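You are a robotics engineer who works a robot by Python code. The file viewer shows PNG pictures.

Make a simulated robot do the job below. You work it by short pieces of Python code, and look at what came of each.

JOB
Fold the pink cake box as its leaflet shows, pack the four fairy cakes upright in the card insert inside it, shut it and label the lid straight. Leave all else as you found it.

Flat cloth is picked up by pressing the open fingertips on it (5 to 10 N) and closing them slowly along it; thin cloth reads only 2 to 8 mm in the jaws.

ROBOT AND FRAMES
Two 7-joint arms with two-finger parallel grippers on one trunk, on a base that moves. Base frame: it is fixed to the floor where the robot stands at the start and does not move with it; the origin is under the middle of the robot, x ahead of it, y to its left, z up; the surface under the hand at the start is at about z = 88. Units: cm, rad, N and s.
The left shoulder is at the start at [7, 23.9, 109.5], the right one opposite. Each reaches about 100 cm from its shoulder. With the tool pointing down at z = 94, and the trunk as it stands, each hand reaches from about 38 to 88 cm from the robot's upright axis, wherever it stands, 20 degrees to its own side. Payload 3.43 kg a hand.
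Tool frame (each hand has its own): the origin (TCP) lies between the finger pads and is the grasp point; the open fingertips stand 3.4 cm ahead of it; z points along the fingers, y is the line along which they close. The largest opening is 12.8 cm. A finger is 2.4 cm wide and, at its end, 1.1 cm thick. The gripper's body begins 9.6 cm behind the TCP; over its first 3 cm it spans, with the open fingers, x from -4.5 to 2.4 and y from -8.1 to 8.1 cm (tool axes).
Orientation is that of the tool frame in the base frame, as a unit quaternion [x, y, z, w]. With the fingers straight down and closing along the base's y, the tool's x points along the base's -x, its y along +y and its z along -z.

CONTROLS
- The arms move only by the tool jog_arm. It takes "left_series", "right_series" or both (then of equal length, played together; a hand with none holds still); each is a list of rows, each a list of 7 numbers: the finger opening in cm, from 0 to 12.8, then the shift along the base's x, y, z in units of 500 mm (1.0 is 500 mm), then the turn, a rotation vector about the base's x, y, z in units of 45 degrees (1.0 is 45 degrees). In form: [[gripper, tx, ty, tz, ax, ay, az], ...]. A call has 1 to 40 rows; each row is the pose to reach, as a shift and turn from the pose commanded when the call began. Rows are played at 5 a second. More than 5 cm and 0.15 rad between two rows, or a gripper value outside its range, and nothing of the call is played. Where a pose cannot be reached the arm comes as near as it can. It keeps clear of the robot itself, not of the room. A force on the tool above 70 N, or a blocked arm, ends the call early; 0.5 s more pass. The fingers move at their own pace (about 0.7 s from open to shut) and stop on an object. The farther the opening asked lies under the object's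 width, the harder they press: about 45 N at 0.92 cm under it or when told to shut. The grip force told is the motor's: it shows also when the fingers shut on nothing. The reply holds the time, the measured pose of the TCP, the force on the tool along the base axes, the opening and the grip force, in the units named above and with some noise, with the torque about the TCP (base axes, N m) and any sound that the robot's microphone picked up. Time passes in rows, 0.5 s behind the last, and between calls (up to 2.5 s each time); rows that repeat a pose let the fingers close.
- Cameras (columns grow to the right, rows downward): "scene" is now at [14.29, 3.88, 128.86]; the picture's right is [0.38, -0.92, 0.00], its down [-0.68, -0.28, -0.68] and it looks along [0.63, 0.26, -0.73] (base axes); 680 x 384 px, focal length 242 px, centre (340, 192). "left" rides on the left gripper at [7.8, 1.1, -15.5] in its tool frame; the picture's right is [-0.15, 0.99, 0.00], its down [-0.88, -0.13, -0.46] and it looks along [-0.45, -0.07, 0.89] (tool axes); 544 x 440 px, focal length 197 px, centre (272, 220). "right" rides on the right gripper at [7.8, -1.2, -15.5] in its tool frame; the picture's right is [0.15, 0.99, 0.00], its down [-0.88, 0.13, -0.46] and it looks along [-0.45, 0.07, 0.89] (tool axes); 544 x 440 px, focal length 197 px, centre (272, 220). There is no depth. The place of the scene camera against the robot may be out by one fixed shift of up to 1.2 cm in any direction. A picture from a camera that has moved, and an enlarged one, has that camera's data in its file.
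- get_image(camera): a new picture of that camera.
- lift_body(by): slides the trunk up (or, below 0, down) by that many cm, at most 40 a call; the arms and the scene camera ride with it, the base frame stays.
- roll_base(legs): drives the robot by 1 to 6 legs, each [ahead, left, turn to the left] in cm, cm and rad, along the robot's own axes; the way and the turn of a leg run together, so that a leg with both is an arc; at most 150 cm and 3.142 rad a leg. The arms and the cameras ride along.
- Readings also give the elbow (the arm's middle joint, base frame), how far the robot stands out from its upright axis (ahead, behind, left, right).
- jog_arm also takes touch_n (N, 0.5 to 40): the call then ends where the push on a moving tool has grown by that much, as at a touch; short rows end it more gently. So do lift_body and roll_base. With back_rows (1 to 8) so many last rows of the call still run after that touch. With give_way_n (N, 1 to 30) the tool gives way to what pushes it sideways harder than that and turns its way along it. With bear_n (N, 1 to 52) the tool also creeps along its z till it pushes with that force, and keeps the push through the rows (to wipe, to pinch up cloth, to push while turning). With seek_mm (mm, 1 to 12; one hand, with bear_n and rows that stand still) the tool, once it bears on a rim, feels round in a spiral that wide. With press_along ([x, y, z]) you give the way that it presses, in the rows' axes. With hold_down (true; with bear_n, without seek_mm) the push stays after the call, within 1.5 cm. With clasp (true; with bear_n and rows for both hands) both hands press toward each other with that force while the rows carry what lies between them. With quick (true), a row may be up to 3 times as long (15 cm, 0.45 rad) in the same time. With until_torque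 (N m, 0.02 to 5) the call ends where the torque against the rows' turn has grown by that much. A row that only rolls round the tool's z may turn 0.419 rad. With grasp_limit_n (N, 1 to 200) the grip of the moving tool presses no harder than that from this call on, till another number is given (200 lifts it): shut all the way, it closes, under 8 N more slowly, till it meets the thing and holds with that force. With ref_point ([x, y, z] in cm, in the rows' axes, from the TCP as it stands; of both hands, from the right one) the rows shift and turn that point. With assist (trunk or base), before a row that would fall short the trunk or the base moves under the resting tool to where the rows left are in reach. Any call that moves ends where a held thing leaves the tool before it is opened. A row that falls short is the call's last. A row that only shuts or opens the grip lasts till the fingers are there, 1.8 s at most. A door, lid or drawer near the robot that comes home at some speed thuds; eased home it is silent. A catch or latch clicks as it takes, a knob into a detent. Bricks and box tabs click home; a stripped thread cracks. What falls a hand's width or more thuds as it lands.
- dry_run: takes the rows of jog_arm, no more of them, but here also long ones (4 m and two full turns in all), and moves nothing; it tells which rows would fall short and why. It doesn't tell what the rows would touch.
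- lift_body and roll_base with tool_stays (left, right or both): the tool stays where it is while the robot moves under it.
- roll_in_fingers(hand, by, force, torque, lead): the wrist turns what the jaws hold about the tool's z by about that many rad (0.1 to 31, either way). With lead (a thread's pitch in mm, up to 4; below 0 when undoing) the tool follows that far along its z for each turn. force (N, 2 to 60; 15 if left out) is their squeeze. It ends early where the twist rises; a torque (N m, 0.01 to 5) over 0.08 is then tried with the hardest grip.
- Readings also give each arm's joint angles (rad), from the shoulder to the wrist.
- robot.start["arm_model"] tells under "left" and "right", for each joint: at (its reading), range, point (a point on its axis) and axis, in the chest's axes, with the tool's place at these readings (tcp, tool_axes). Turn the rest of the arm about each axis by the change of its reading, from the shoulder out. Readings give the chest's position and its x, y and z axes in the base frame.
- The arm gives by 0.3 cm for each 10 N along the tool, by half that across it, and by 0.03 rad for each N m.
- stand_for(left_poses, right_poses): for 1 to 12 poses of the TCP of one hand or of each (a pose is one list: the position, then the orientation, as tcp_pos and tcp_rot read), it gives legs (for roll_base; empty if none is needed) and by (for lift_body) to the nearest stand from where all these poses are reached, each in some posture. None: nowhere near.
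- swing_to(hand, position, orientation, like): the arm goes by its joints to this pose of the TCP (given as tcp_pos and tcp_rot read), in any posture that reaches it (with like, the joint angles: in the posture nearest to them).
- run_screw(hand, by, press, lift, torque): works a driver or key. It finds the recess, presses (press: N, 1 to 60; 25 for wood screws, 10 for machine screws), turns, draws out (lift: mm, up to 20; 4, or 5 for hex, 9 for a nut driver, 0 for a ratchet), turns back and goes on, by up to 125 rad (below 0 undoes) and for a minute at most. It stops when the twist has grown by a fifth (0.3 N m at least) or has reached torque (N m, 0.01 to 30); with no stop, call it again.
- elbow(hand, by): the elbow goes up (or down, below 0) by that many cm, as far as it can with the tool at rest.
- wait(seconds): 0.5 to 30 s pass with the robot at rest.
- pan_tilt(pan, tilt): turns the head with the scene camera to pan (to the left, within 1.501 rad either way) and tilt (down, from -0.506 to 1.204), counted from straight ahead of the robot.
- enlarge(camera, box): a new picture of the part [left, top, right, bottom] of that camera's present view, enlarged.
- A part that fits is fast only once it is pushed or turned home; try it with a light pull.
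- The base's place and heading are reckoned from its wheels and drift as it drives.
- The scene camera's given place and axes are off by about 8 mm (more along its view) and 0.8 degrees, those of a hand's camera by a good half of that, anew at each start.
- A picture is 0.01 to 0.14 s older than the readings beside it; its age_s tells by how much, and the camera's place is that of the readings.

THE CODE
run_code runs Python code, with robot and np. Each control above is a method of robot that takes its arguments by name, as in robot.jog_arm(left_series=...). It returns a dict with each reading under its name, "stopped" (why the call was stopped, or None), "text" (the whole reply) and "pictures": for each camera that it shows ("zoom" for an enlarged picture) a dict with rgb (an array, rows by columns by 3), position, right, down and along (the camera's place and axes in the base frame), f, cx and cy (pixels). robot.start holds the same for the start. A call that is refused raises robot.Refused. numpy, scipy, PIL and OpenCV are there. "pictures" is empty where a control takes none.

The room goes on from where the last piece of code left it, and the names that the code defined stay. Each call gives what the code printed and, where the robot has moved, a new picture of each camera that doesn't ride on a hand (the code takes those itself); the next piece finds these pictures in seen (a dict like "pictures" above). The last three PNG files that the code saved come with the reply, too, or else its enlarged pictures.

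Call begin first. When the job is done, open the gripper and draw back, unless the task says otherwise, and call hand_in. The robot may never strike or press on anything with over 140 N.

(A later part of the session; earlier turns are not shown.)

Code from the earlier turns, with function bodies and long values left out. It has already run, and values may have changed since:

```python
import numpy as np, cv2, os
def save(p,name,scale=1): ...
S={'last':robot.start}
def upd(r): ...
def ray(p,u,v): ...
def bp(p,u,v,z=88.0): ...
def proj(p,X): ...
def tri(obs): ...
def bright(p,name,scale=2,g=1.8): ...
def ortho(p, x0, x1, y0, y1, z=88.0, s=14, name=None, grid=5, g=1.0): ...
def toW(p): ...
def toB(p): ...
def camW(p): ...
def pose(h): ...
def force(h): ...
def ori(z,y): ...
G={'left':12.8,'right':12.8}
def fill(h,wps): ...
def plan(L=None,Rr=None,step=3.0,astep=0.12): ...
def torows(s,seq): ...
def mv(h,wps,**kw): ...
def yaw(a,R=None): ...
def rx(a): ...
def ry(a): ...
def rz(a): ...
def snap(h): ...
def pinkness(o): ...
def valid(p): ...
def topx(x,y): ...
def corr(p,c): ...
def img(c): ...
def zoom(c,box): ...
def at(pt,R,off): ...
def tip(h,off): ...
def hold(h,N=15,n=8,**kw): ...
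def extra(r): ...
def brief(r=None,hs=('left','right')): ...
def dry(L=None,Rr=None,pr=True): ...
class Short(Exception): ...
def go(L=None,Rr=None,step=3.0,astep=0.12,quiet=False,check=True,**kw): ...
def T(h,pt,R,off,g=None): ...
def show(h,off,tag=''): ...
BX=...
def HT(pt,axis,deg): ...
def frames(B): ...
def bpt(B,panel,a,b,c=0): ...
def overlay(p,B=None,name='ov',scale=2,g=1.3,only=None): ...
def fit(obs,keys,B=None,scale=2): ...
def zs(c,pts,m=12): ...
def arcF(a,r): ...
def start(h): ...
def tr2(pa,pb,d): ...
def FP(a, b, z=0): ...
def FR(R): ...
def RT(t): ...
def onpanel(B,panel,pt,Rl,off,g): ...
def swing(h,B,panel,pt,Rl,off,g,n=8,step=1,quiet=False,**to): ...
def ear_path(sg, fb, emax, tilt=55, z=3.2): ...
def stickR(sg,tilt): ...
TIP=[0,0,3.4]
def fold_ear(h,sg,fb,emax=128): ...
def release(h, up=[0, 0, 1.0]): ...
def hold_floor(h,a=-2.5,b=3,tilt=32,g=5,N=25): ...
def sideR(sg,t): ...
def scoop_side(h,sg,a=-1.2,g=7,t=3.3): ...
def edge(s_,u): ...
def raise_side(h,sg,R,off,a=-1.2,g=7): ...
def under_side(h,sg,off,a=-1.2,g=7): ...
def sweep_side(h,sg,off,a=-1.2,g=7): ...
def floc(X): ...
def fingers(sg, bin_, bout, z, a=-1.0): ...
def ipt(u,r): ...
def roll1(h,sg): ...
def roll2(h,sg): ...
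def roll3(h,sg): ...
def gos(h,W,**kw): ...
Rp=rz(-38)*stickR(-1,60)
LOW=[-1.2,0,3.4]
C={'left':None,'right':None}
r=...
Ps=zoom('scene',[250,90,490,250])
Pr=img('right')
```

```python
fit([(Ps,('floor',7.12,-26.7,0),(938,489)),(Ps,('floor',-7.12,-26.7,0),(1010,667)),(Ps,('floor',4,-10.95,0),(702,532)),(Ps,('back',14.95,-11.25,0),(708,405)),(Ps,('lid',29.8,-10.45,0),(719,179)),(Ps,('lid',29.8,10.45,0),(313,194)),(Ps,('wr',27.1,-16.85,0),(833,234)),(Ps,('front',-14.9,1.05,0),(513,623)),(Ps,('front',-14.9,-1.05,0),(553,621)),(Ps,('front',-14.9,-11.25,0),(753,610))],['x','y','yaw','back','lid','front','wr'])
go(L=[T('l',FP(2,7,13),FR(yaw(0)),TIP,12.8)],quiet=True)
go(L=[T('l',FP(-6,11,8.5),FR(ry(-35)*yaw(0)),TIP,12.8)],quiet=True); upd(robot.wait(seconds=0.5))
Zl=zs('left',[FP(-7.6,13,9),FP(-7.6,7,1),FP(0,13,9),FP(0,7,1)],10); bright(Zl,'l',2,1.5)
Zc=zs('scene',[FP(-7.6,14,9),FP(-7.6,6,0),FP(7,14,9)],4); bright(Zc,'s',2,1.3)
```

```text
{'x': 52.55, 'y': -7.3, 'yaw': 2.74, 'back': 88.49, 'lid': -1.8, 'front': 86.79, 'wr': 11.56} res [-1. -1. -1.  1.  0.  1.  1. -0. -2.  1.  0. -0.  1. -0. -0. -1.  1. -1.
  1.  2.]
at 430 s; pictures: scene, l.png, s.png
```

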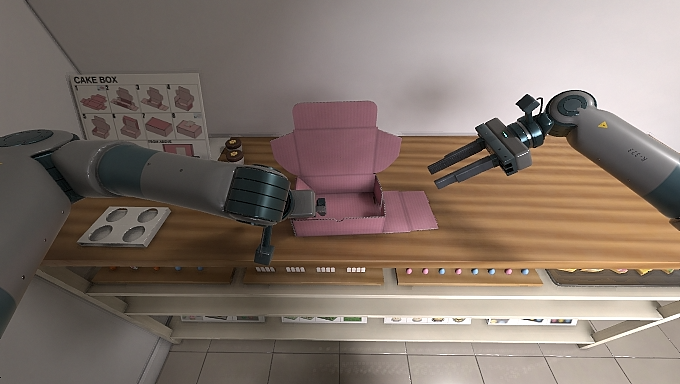

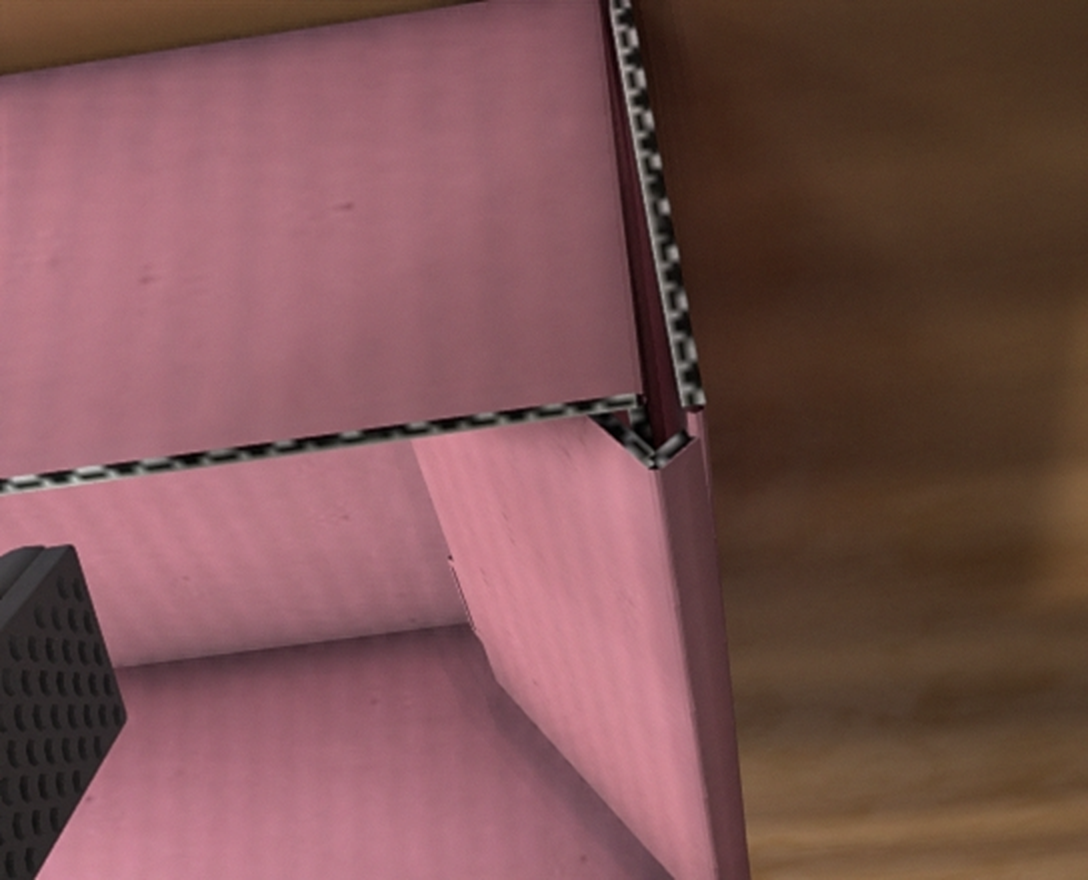

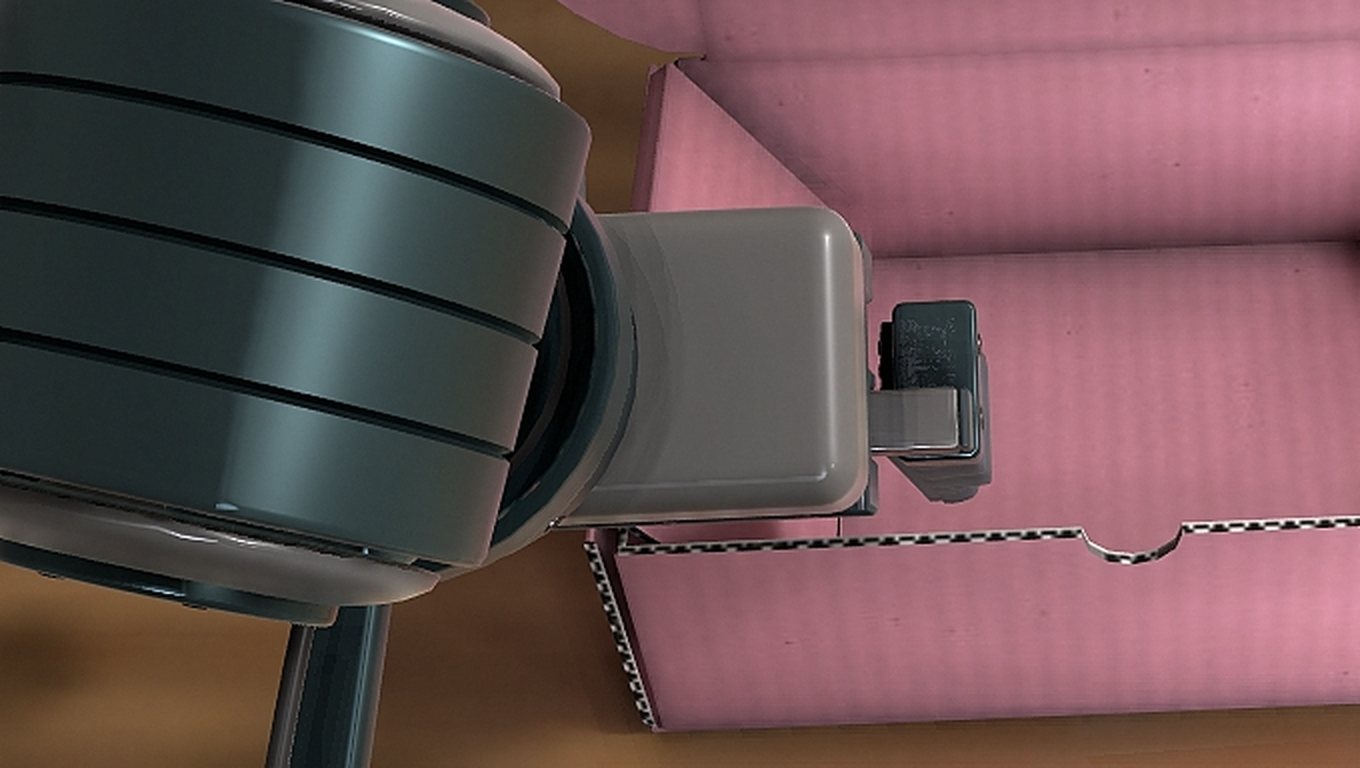

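```python
B=dict(BX,sl=86,tl=55,il=95)
fit([(Zl,('sl',-7.8,18.9,-0.135),(693,406)),(Zl,('tl',-7.45,19.6,-0.135),(655,465)),(Zl,('tl',-7.45,18.9,-0.135),(692,440)),(Zl,('il',7.12,26.7,-0.27),(493,677)),(Zl,('front',-14.9,11.25,-0.135),(640,400)),(Zl,('il',2.8,27,-0.27),(452,558))],['y','x','sl','tl','il'],B)
overlay(Zl,B,name='l')
go(L=[T('l',FP(-9,11,7),FR(ry(-58)*yaw(0)),TIP,12.8)],quiet=True); upd(robot.wait(seconds=0.5))
Zl2=zs('left',[FP(-7.6,12.5,8.5),FP(-7.6,9,6),FP(0,12,9)],8); bright(Zl2,'l2',2,1.5)
print(Zl2['position'],floc(Zl2['position']))
```

```text
{'y': -7.23, 'x': 52.53, 'sl': 88.94, 'tl': 54.43, 'il': 95.05} res [ 4.  4. -5.  9.  3. -2.  4.  1. -1. -9. -4. -2.]
left hand would fall short: row 1 (row 1: joint 4 at its end (1 is at the shoulder); short by 2.2 cm and 0.192 rad; the last pose is in reach with the trunk moved by 5.0 cm; with assist the robot looks for a place from which the rows are in reach)
Traceback (most recent call last):
  File "code63", line 5, in <module>
    go(L=[T('l',FP(-9,11,7),FR(ry(-58)*yaw(0)),TIP,12.8)],quiet=True); upd(robot.wait(seconds=0.5))
    ~~^^^^^^^^^^^^^^^^^^^^^^^^^^^^^^^^^^^^^^^^^^^^^^^^^^^^^^^^^^^^^^^
  File "code15", line 23, in go
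    if check and not dry(L,Rr,False): raise Short()
                                      ^^^^^^^^^^^^^
Short
at 430 s; pictures: scene, l.png
```

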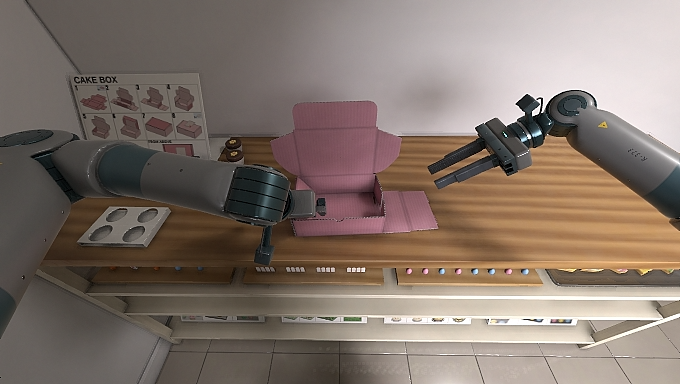

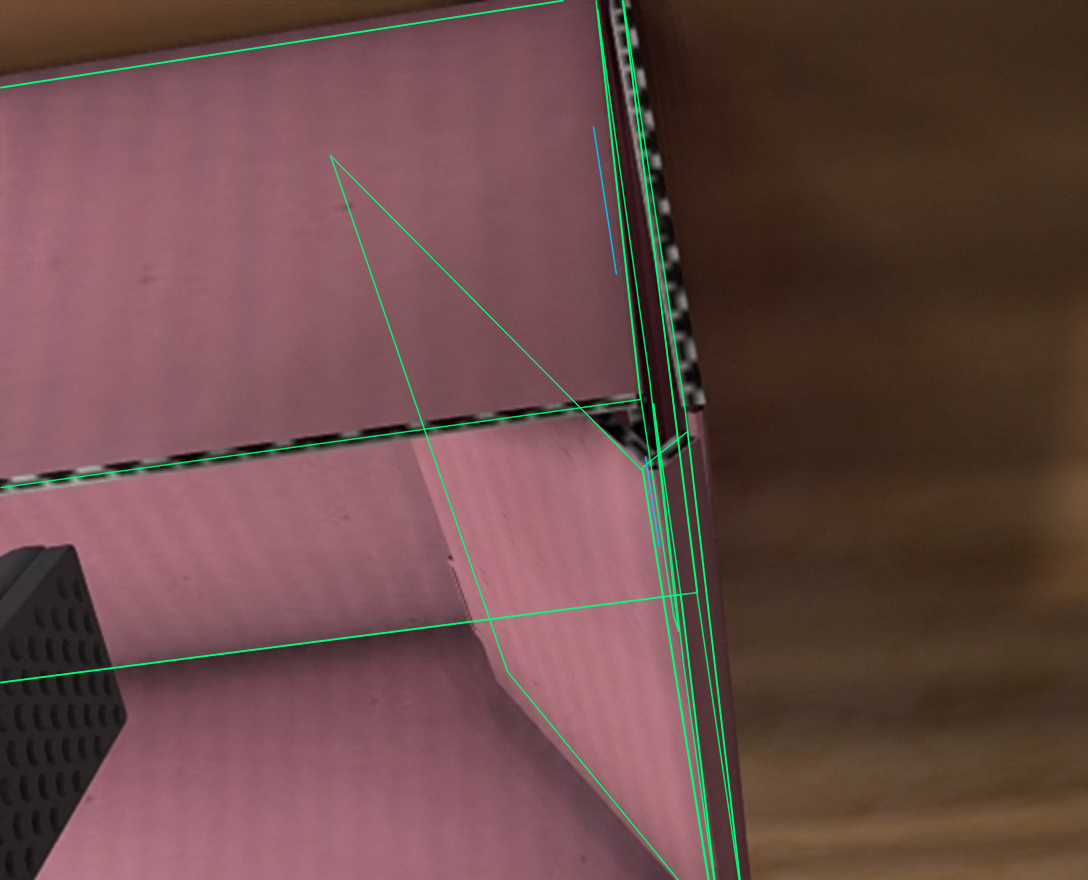

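```python
BX.update(y=-7.27,sl=89,tl=54,il=95)
go(L=[fingers(1,6.3,13.3,11),fingers(1,6.3,13.3,1.3)],step=1.5,quiet=True)
gos('left',[fingers(1,6.5,12.1,1.3),fingers(1,7.5,11.95,1.3),fingers(1,8.5,11.9,1.3),fingers(1,9.5,11.87,1.3),fingers(1,10.2,11.87,1.3)],step=0.2)
gos('left',[fingers(1,10.3,11.87,1.3),fingers(1,10.8,11.85,1.3)]+[fingers(1,10.8,11.85,1.3)]*2,step=0.1)
go(Rr=[T('r',FP(-3,-8,13),stickR(-1,40),TIP,0),T('r',FP(-2.5,-5,6),stickR(-1,32),TIP,0)],step=2,quiet=True)
save(zs('right',[FP(-7,11,0),FP(7,11,0),FP(0,11,3)],8),'r0',2)
bright(zoom('scene',[280,190,350,250]),'s0',2,1.3)
```

```text
left p [51.16  3.64  4.72] y [-0.04  1.    0.  ] z [-0.  0. -1.] F [ 0.7 -0.1  0.5] M [-0.05  0.01  0.  ] op 1.65 gf 0.1 j [1.4, 0.5, -1.5, 1.8, -1.7, 1.6, -1.9]
left p [51.17  4.01  4.74] y [-0.05  1.    0.  ] z [ 0.  0. -1.] F [-0.3  0.6 -0.5] M [-0.03 -0.01  0.01] op 1.04 gf 0.4 j [1.4, 0.5, -1.5, 1.8, -1.7, 1.6, -1.9]
at 441 s; pictures: scene, r0.png, s0.png
```

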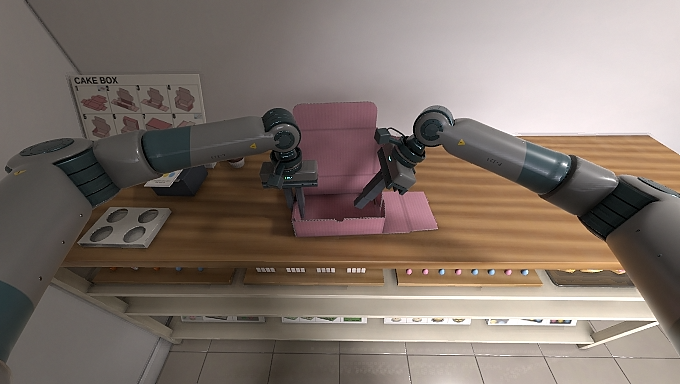

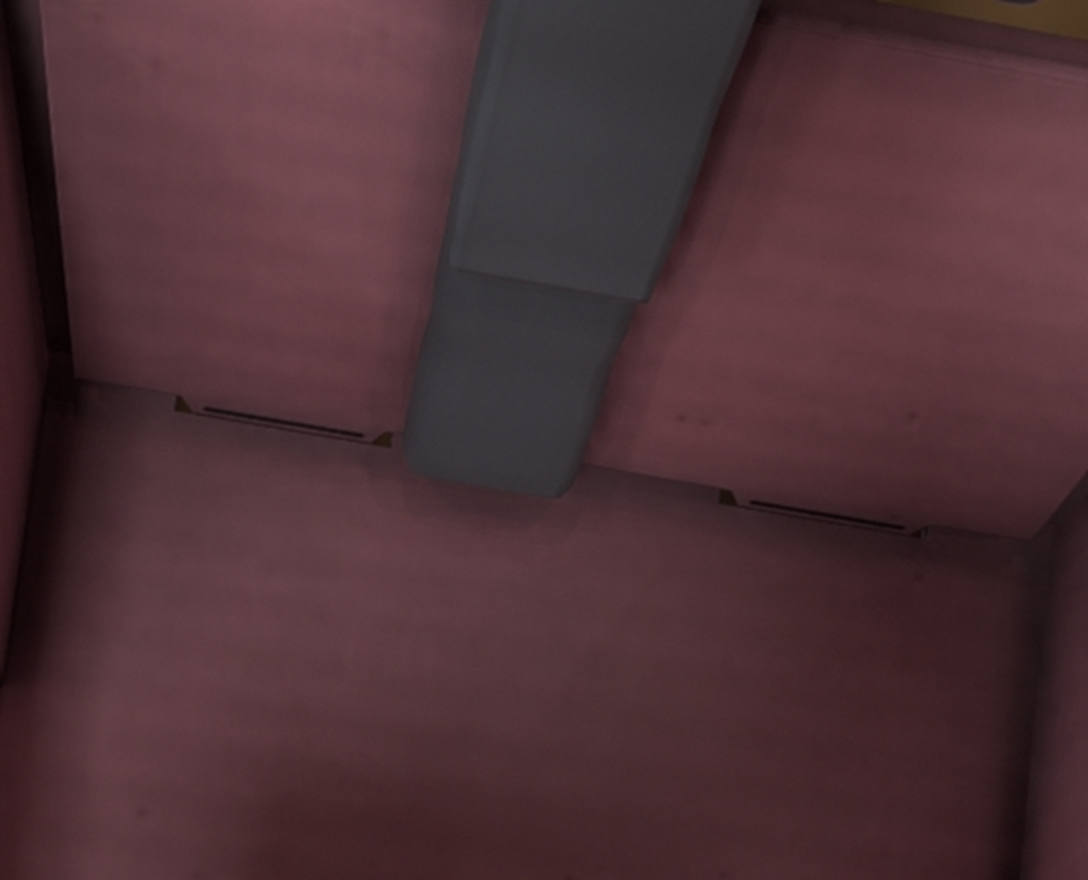

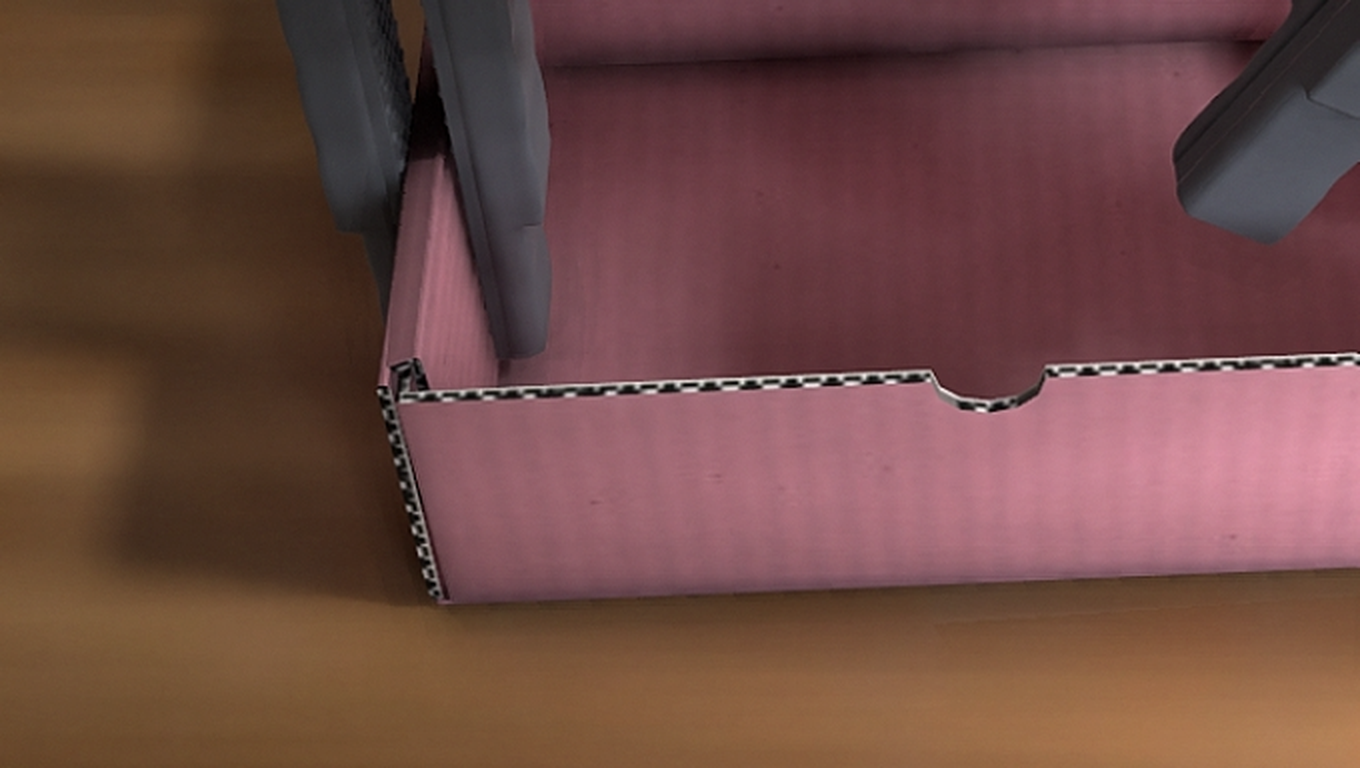

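```python
Rp=rz(-38)*stickR(-1,60)
go(Rr=[T('r',FP(-3,-5,12),stickR(-1,40),TIP,0),T('r',FP(-5,3,12),Rp,TIP,0),T('r',FP(-5.0,11.0,9.0),Rp,LOW,0)],step=1.5,quiet=True)
go(Rr=[T('r',FP(-5.0,11.0,7.0),Rp,LOW,0)],step=0.2,touch_n=2,quiet=True); print(floc(tip('right',LOW)))
def press(h,N,n=8,off=LOW,**kw):
    r=upd(robot.jog_arm(**{h+'_series':[[G[h],0,0,0,0,0,0]]*n},bear_n=N,press_along=[0,0,-1],**kw)); C[h]=None
    print(N,np.round(floc(tip(h,off)),2),'F',np.round(force(h),1),r['stopped']); extra(r)
for N in (4,8,12,16,20,25): press('right',N)
press('right',25,hold_down=True)
for k in range(2):
    r=upd(robot.wait(seconds=30)); print(np.round(floc(tip('right',LOW)),2),np.round(force('right'),1)); extra(r)
bright(zoom('scene',[280,190,350,250]),'s0',2,1.3)
for N in (16,10,6,3,1): press('right',N)
bright(zoom('scene',[280,190,350,250]),'s1',2,1.3)
```

```text
[-4.80944507 11.2085317   7.86377665]
4 [-4.81 11.23  7.84] F [-0.1 -1.3  3.2] None
8 [-4.81 11.15  7.75] F [ 0.8 -1.5  7.6] None
12 [-4.85 10.96  7.67] F [ 0.2 -2.4 10.8] None
16 [-4.85 10.98  7.66] F [-0.2 -3.  15.3] None
  > heard: click, click
20 [-4.78 11.14  7.65] F [-0.8 -3.3 19.9] None
25 [-4.84 11.1   7.53] F [ 0.2 -4.6 24.9] None
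25 [-4.84 11.1   7.53] F [ 0.7 -5.4 25.2] None
[-4.84 11.13  7.54] [-0.2 -3.4 25.5]
[-4.85 11.14  7.54] [-1.  -4.7 24.7]
16 [-4.84 11.11  7.55] F [-0.6 -1.7 16.5] None
10 [-4.84 11.04  7.56] F [-0.5 -0.9 11.2] None
6 [-4.84 11.05  7.57] F [-0.9 -2.   5.7] None
3 [-4.73 11.17  7.59] F [-0.4 -1.5  4.2] None
1 [-4.72 11.2   7.61] F [ 0.3 -1.1  0.3] None
at 529 s; pictures: scene, s0.png, s1.png
```

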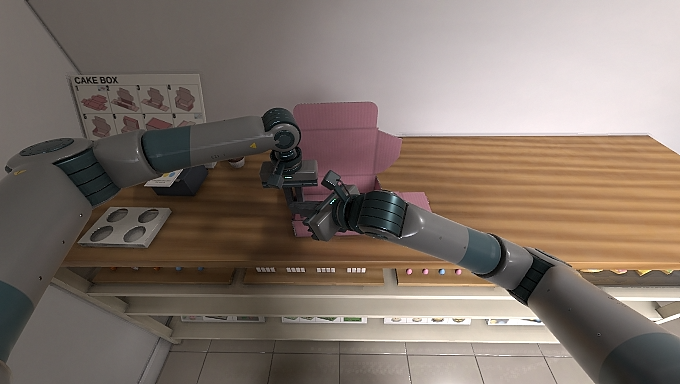

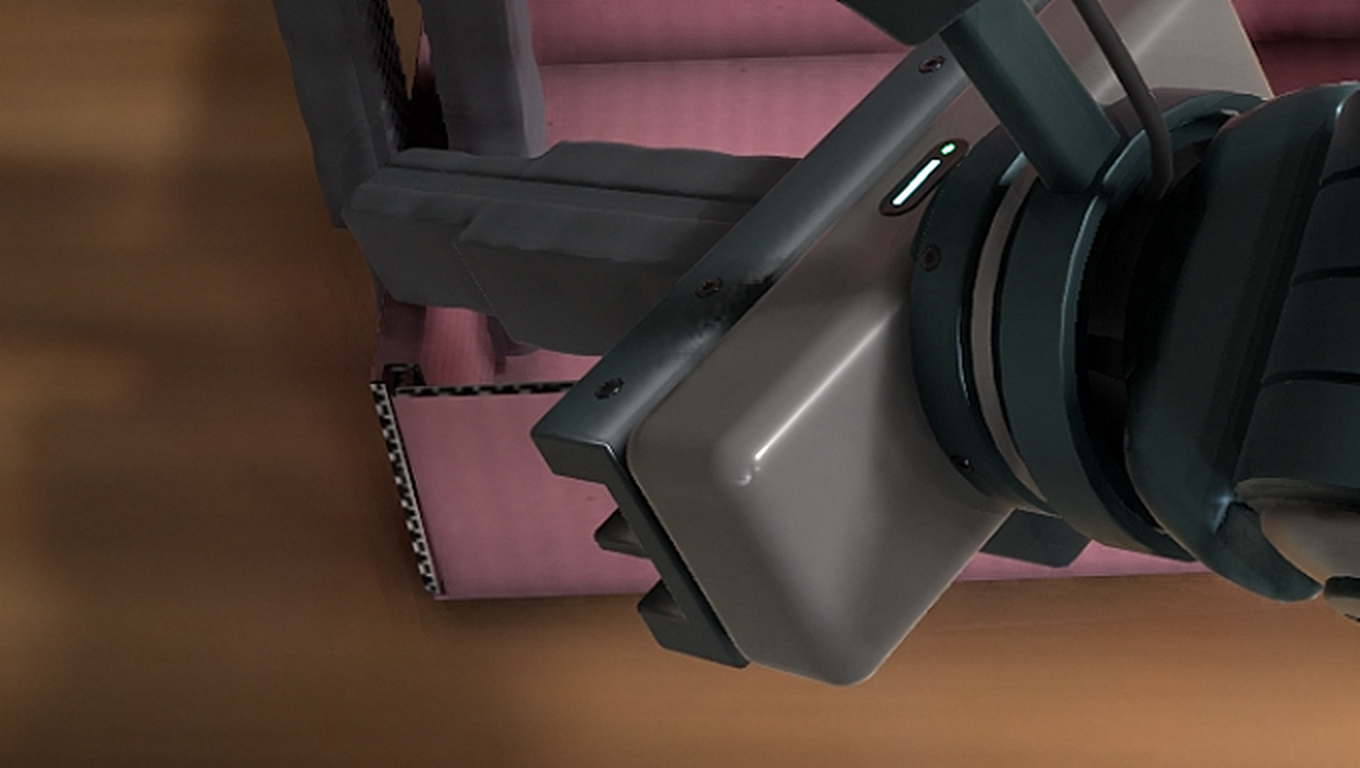

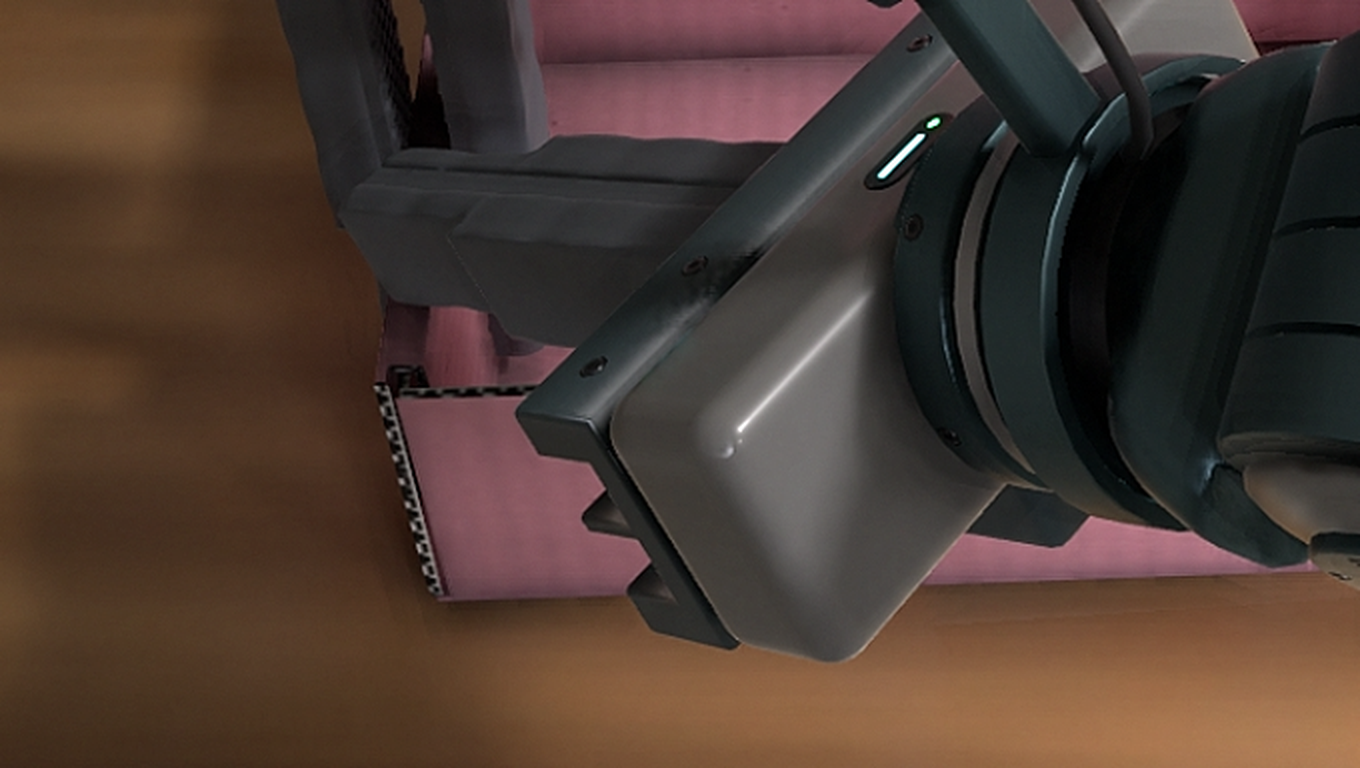

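```python
brief()
release('right',[0,0,1.5])
go(Rr=[T('r',FP(-5,3,12),Rp,TIP,0),T('r',FP(-3,-5,12),stickR(-1,40),TIP,0),T('r',FP(-2.5,-5,6),stickR(-1,32),TIP,0)],step=2,quiet=True)
save(zs('right',[FP(-7,11,0),FP(7,11,0),FP(0,11,3)],8),'r0',2)
gos('left',[fingers(1,10.6,12.05,1.3)]*3)
gos('left',[fingers(1,10.0,12.7,1.3)]*3)
upd(robot.wait(seconds=3)); extra(S['last'])
save(zs('right',[FP(-7,11,0),FP(7,11,0),FP(0,11,3)],8),'r1',2)
bright(zoom('scene',[280,190,350,250]),'s0',2,1.3)
```

```text
left p [51.13  4.13  4.67] y [-0.05  1.   -0.  ] z [ 0. -0. -1.] F [-0.   0.8 -0.5] M [-0.03  0.01 -0.02] op 1.04 gf 0.9 j [1.4, 0.5, -1.5, 1.8, -1.7, 1.6, -1.9]
right p [45.95  1.78 10.35] y [ 0.82 -0.58  0.  ] z [ 0.5   0.71 -0.5 ] F [ 0.3 -1.1  0.3] M [0.02 0.01 0.01] op 0.01 gf 34.8 j [0.8, 0.4, -1.1, 2.2, -2.7, 1.1, 0.5]
left p [51.09  3.98  4.83] y [-0.05  1.    0.  ] z [ 0.  0. -1.] F [ 0.5 -0.7 -0.1] M [ 0.03  0.01 -0.01] op 1.42 gf 0.0 j [1.4, 0.5, -1.5, 1.8, -1.7, 1.6, -1.9]
left p [51.09  3.96  4.84] y [-0.05  1.    0.  ] z [ 0.  0. -1.] F [ 0.2  0.7 -0.4] M [ 0.01 -0.01 -0.03] op 2.72 gf 0.0 j [1.4, 0.5, -1.5, 1.8, -1.7, 1.6, -1.9]
at 540 s; pictures: scene, r0.png, r1.png, s0.png
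```

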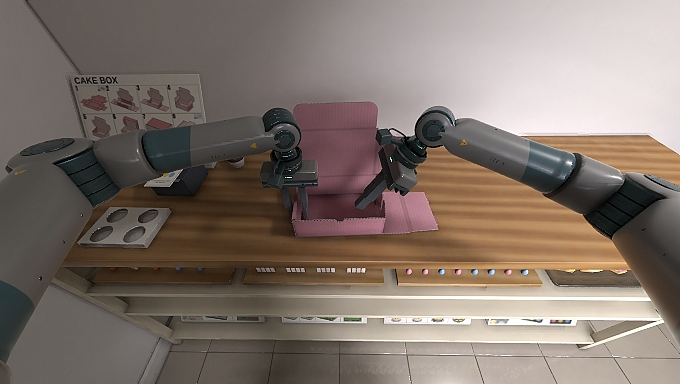

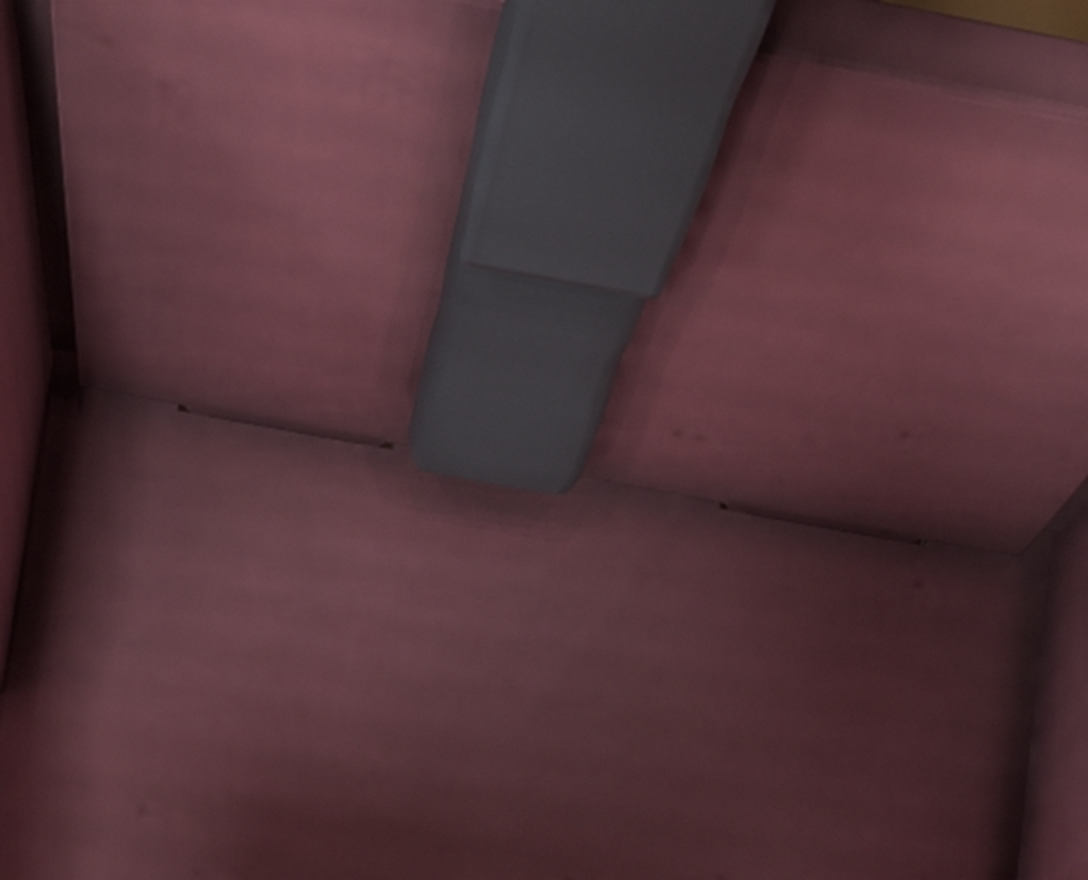

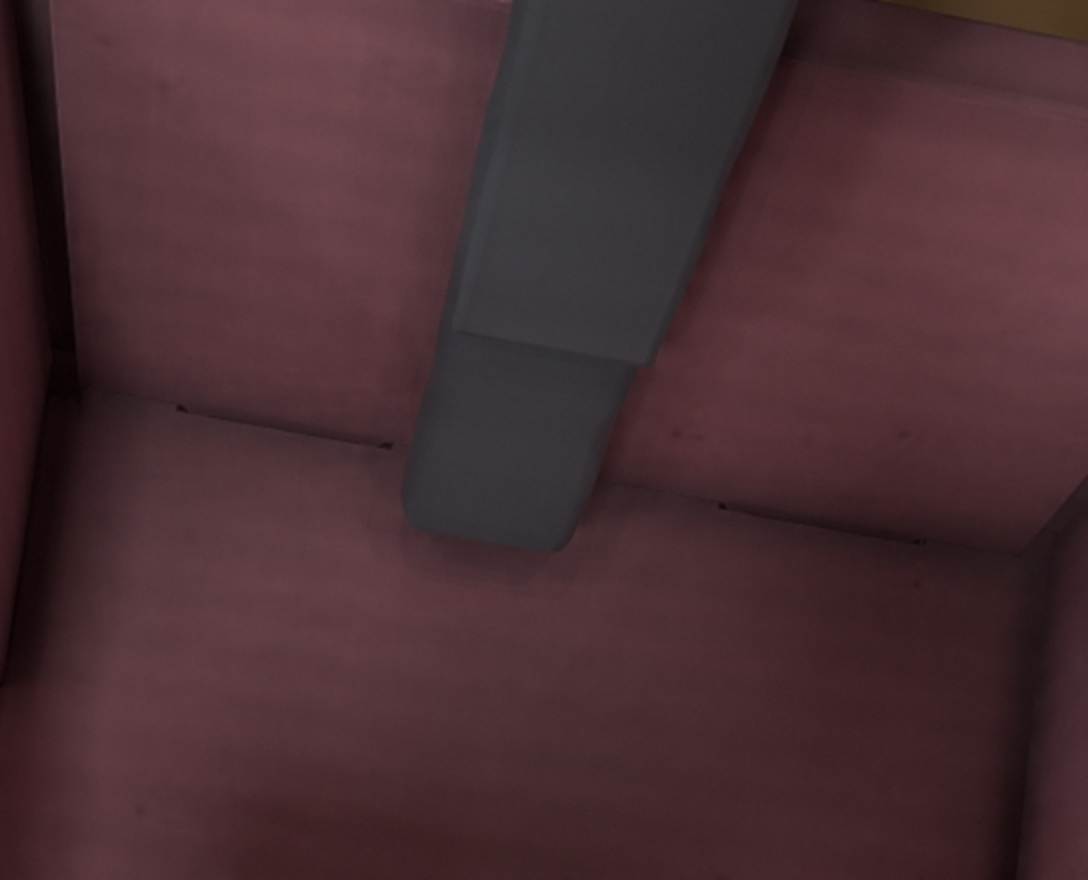

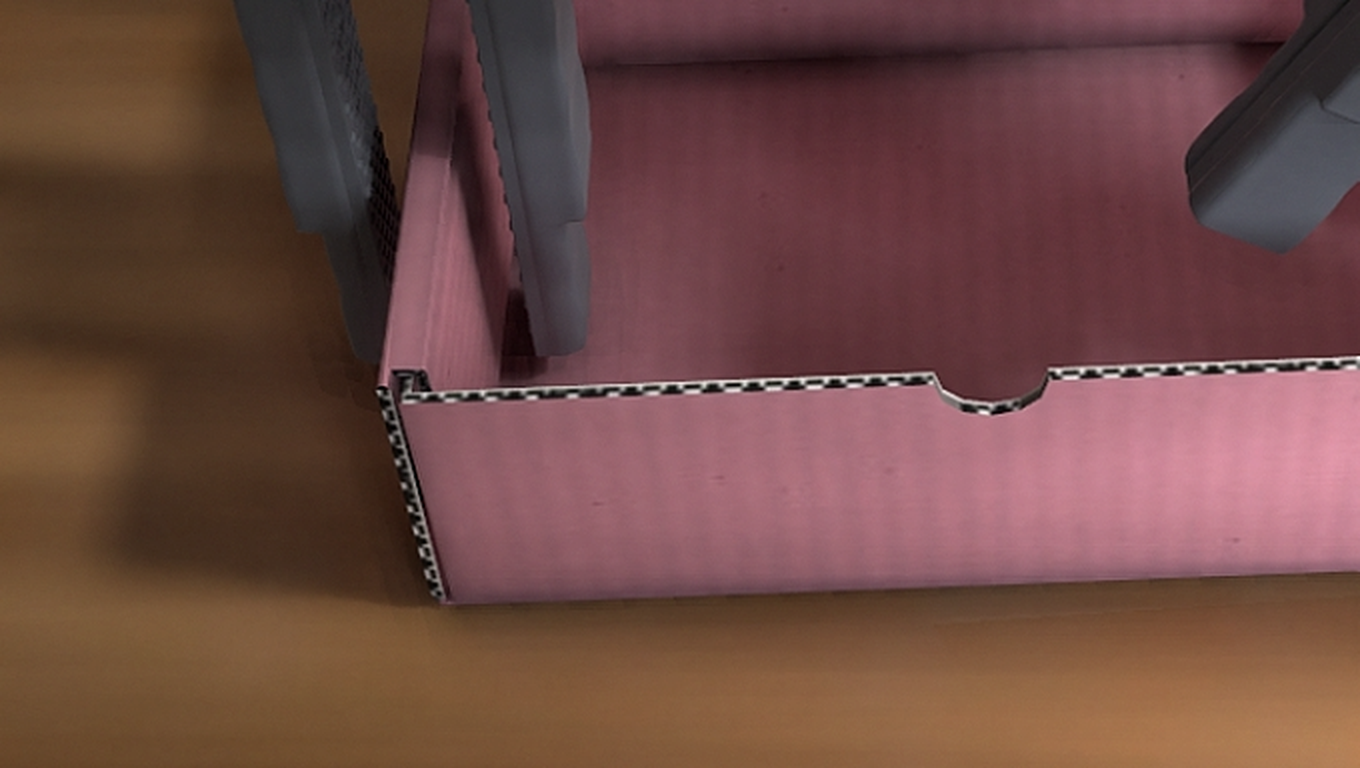

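```python
BX.update(sl=90,tl=90,il=90)
go(Rr=[T('r',FP(-3,-8,13),stickR(-1,40),TIP,0),T('r',FP(-1,-24,16),stickR(-1,70),TIP,4)],step=2,quiet=True)
go(L=[fingers(1,10.0,12.7,11),T('l',FP(-2.5,10,13),stickR(1,32),TIP,5)],step=2,quiet=True)
hold_floor('left',N=25)
Rl=ori([0,1,0],[0,0,-1]); B=dict(BX)
go(Rr=[onpanel(B,'wr',[23.5,-19.5,-0.135],Rl,TIP,4)],quiet=True); upd(robot.wait(seconds=0.5))
overlay(img('right'),name='r'); Ps=zoom('scene',[250,90,490,250]);overlay(Ps,name='s')
```

```text
hold tip [50.09 -4.45  0.93] F [ 0.1 -0.2 -0.4]
left p [50.   -2.63  3.77] y [-1.   -0.05 -0.  ] z [ 0.03 -0.53 -0.84] F [-2.1  2.3 25.7] M [-0.11  0.2   0.  ] op 5.05 gf 0.4 j [1.2, 0.7, -1.4, 1.8, -1.6, 1.1, -0.5]
at 556 s; pictures: scene, r.png, s.png
```

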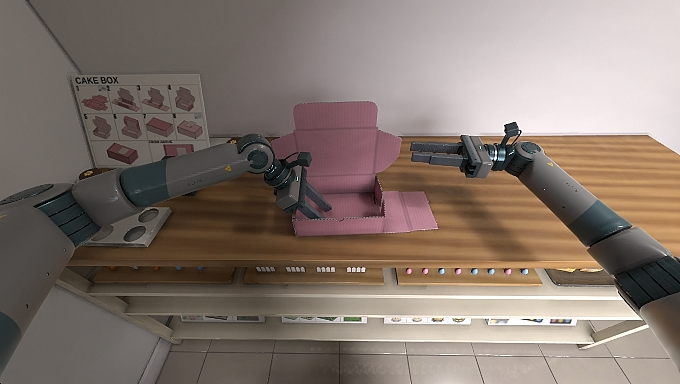

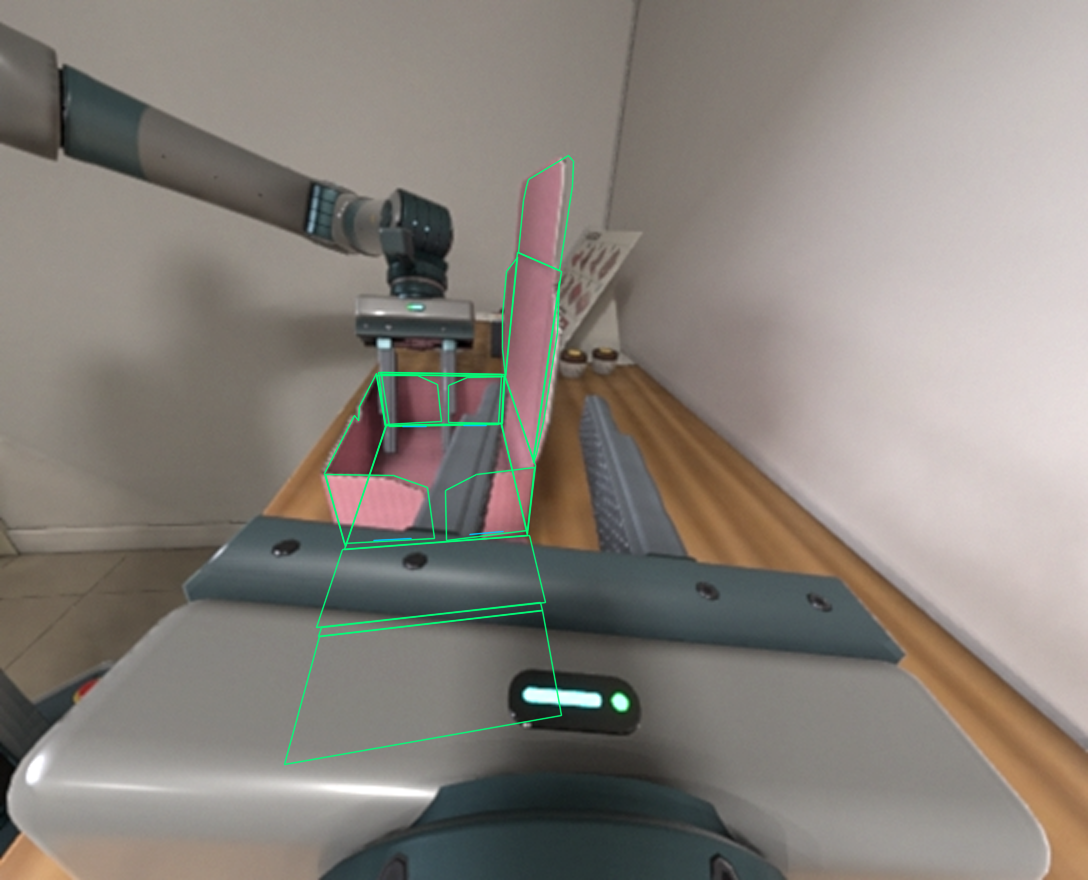

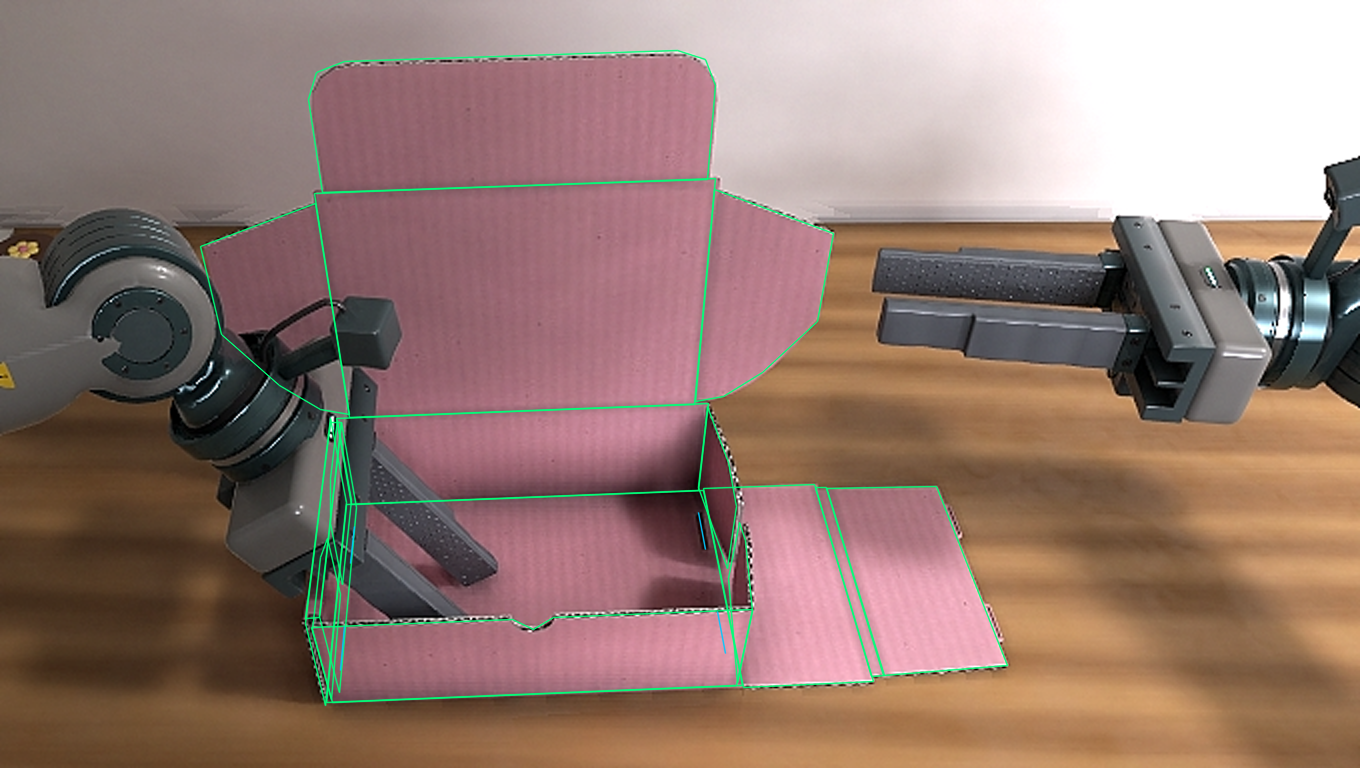

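```python
pt=[23.5,-12.8,-0.135]
go(Rr=[onpanel(B,'wr',pt,Rl,TIP,4)],step=1.5,quiet=True)
go(Rr=[onpanel(B,'wr',pt,Rl,TIP,0)]*5,grasp_limit_n=12)
for ld in (-20,-40,-58):
    swing('right',B,'wr',pt,Rl,TIP,0,n=6,lid=ld,wr=0)
    if np.linalg.norm(force('right'))>12: break
overlay(img('right'),B,name='r'); overlay(zoom('scene',[250,90,490,250]),B,name='s')
```

```text
right p [ 60.69 -23.31  16.06] y [ 0.99 -0.15 -0.06] z [ 0.15  0.99 -0.01] F [0.  0.5 1. ] M [-0.01 -0.01 -0.01] op 0.22 gf 15.1 j [0.8, 0.7, -0.7, 1.4, -0.7, 1.0, -1.4]
right p [ 64.54 -23.11  15.63] y [ 0.93  0.03 -0.36] z [-0.04  1.   -0.  ] F [ 2.4 -3.3  0.1] M [-0.07 -0.36 -0.15] op 0.25 gf 14.6 j [1.0, 0.5, -0.8, 0.9, -0.6, 1.4, -1.2]
right p [ 67.1  -23.07  13.98] y [ 0.75  0.03 -0.66] z [-0.04  1.   -0.  ] F [ 3.2 -5.4  1.5] M [-0.02 -0.33 -0.05] op 0.25 gf 14.6 j [1.1, 0.4, -0.9, 0.7, -0.6, 1.5, -1.0]
right p [ 68.7  -23.03  11.94] y [ 0.51  0.02 -0.86] z [-0.05  1.   -0.  ] F [ 4.1 -5.1  1.9] M [-0.04 -0.27  0.02] op 0.25 gf 14.2 j [1.2, 0.2, -0.5, 0.2, -1.1, 1.7, -0.8]
at 568 s; pictures: scene, r.png, s.png
```

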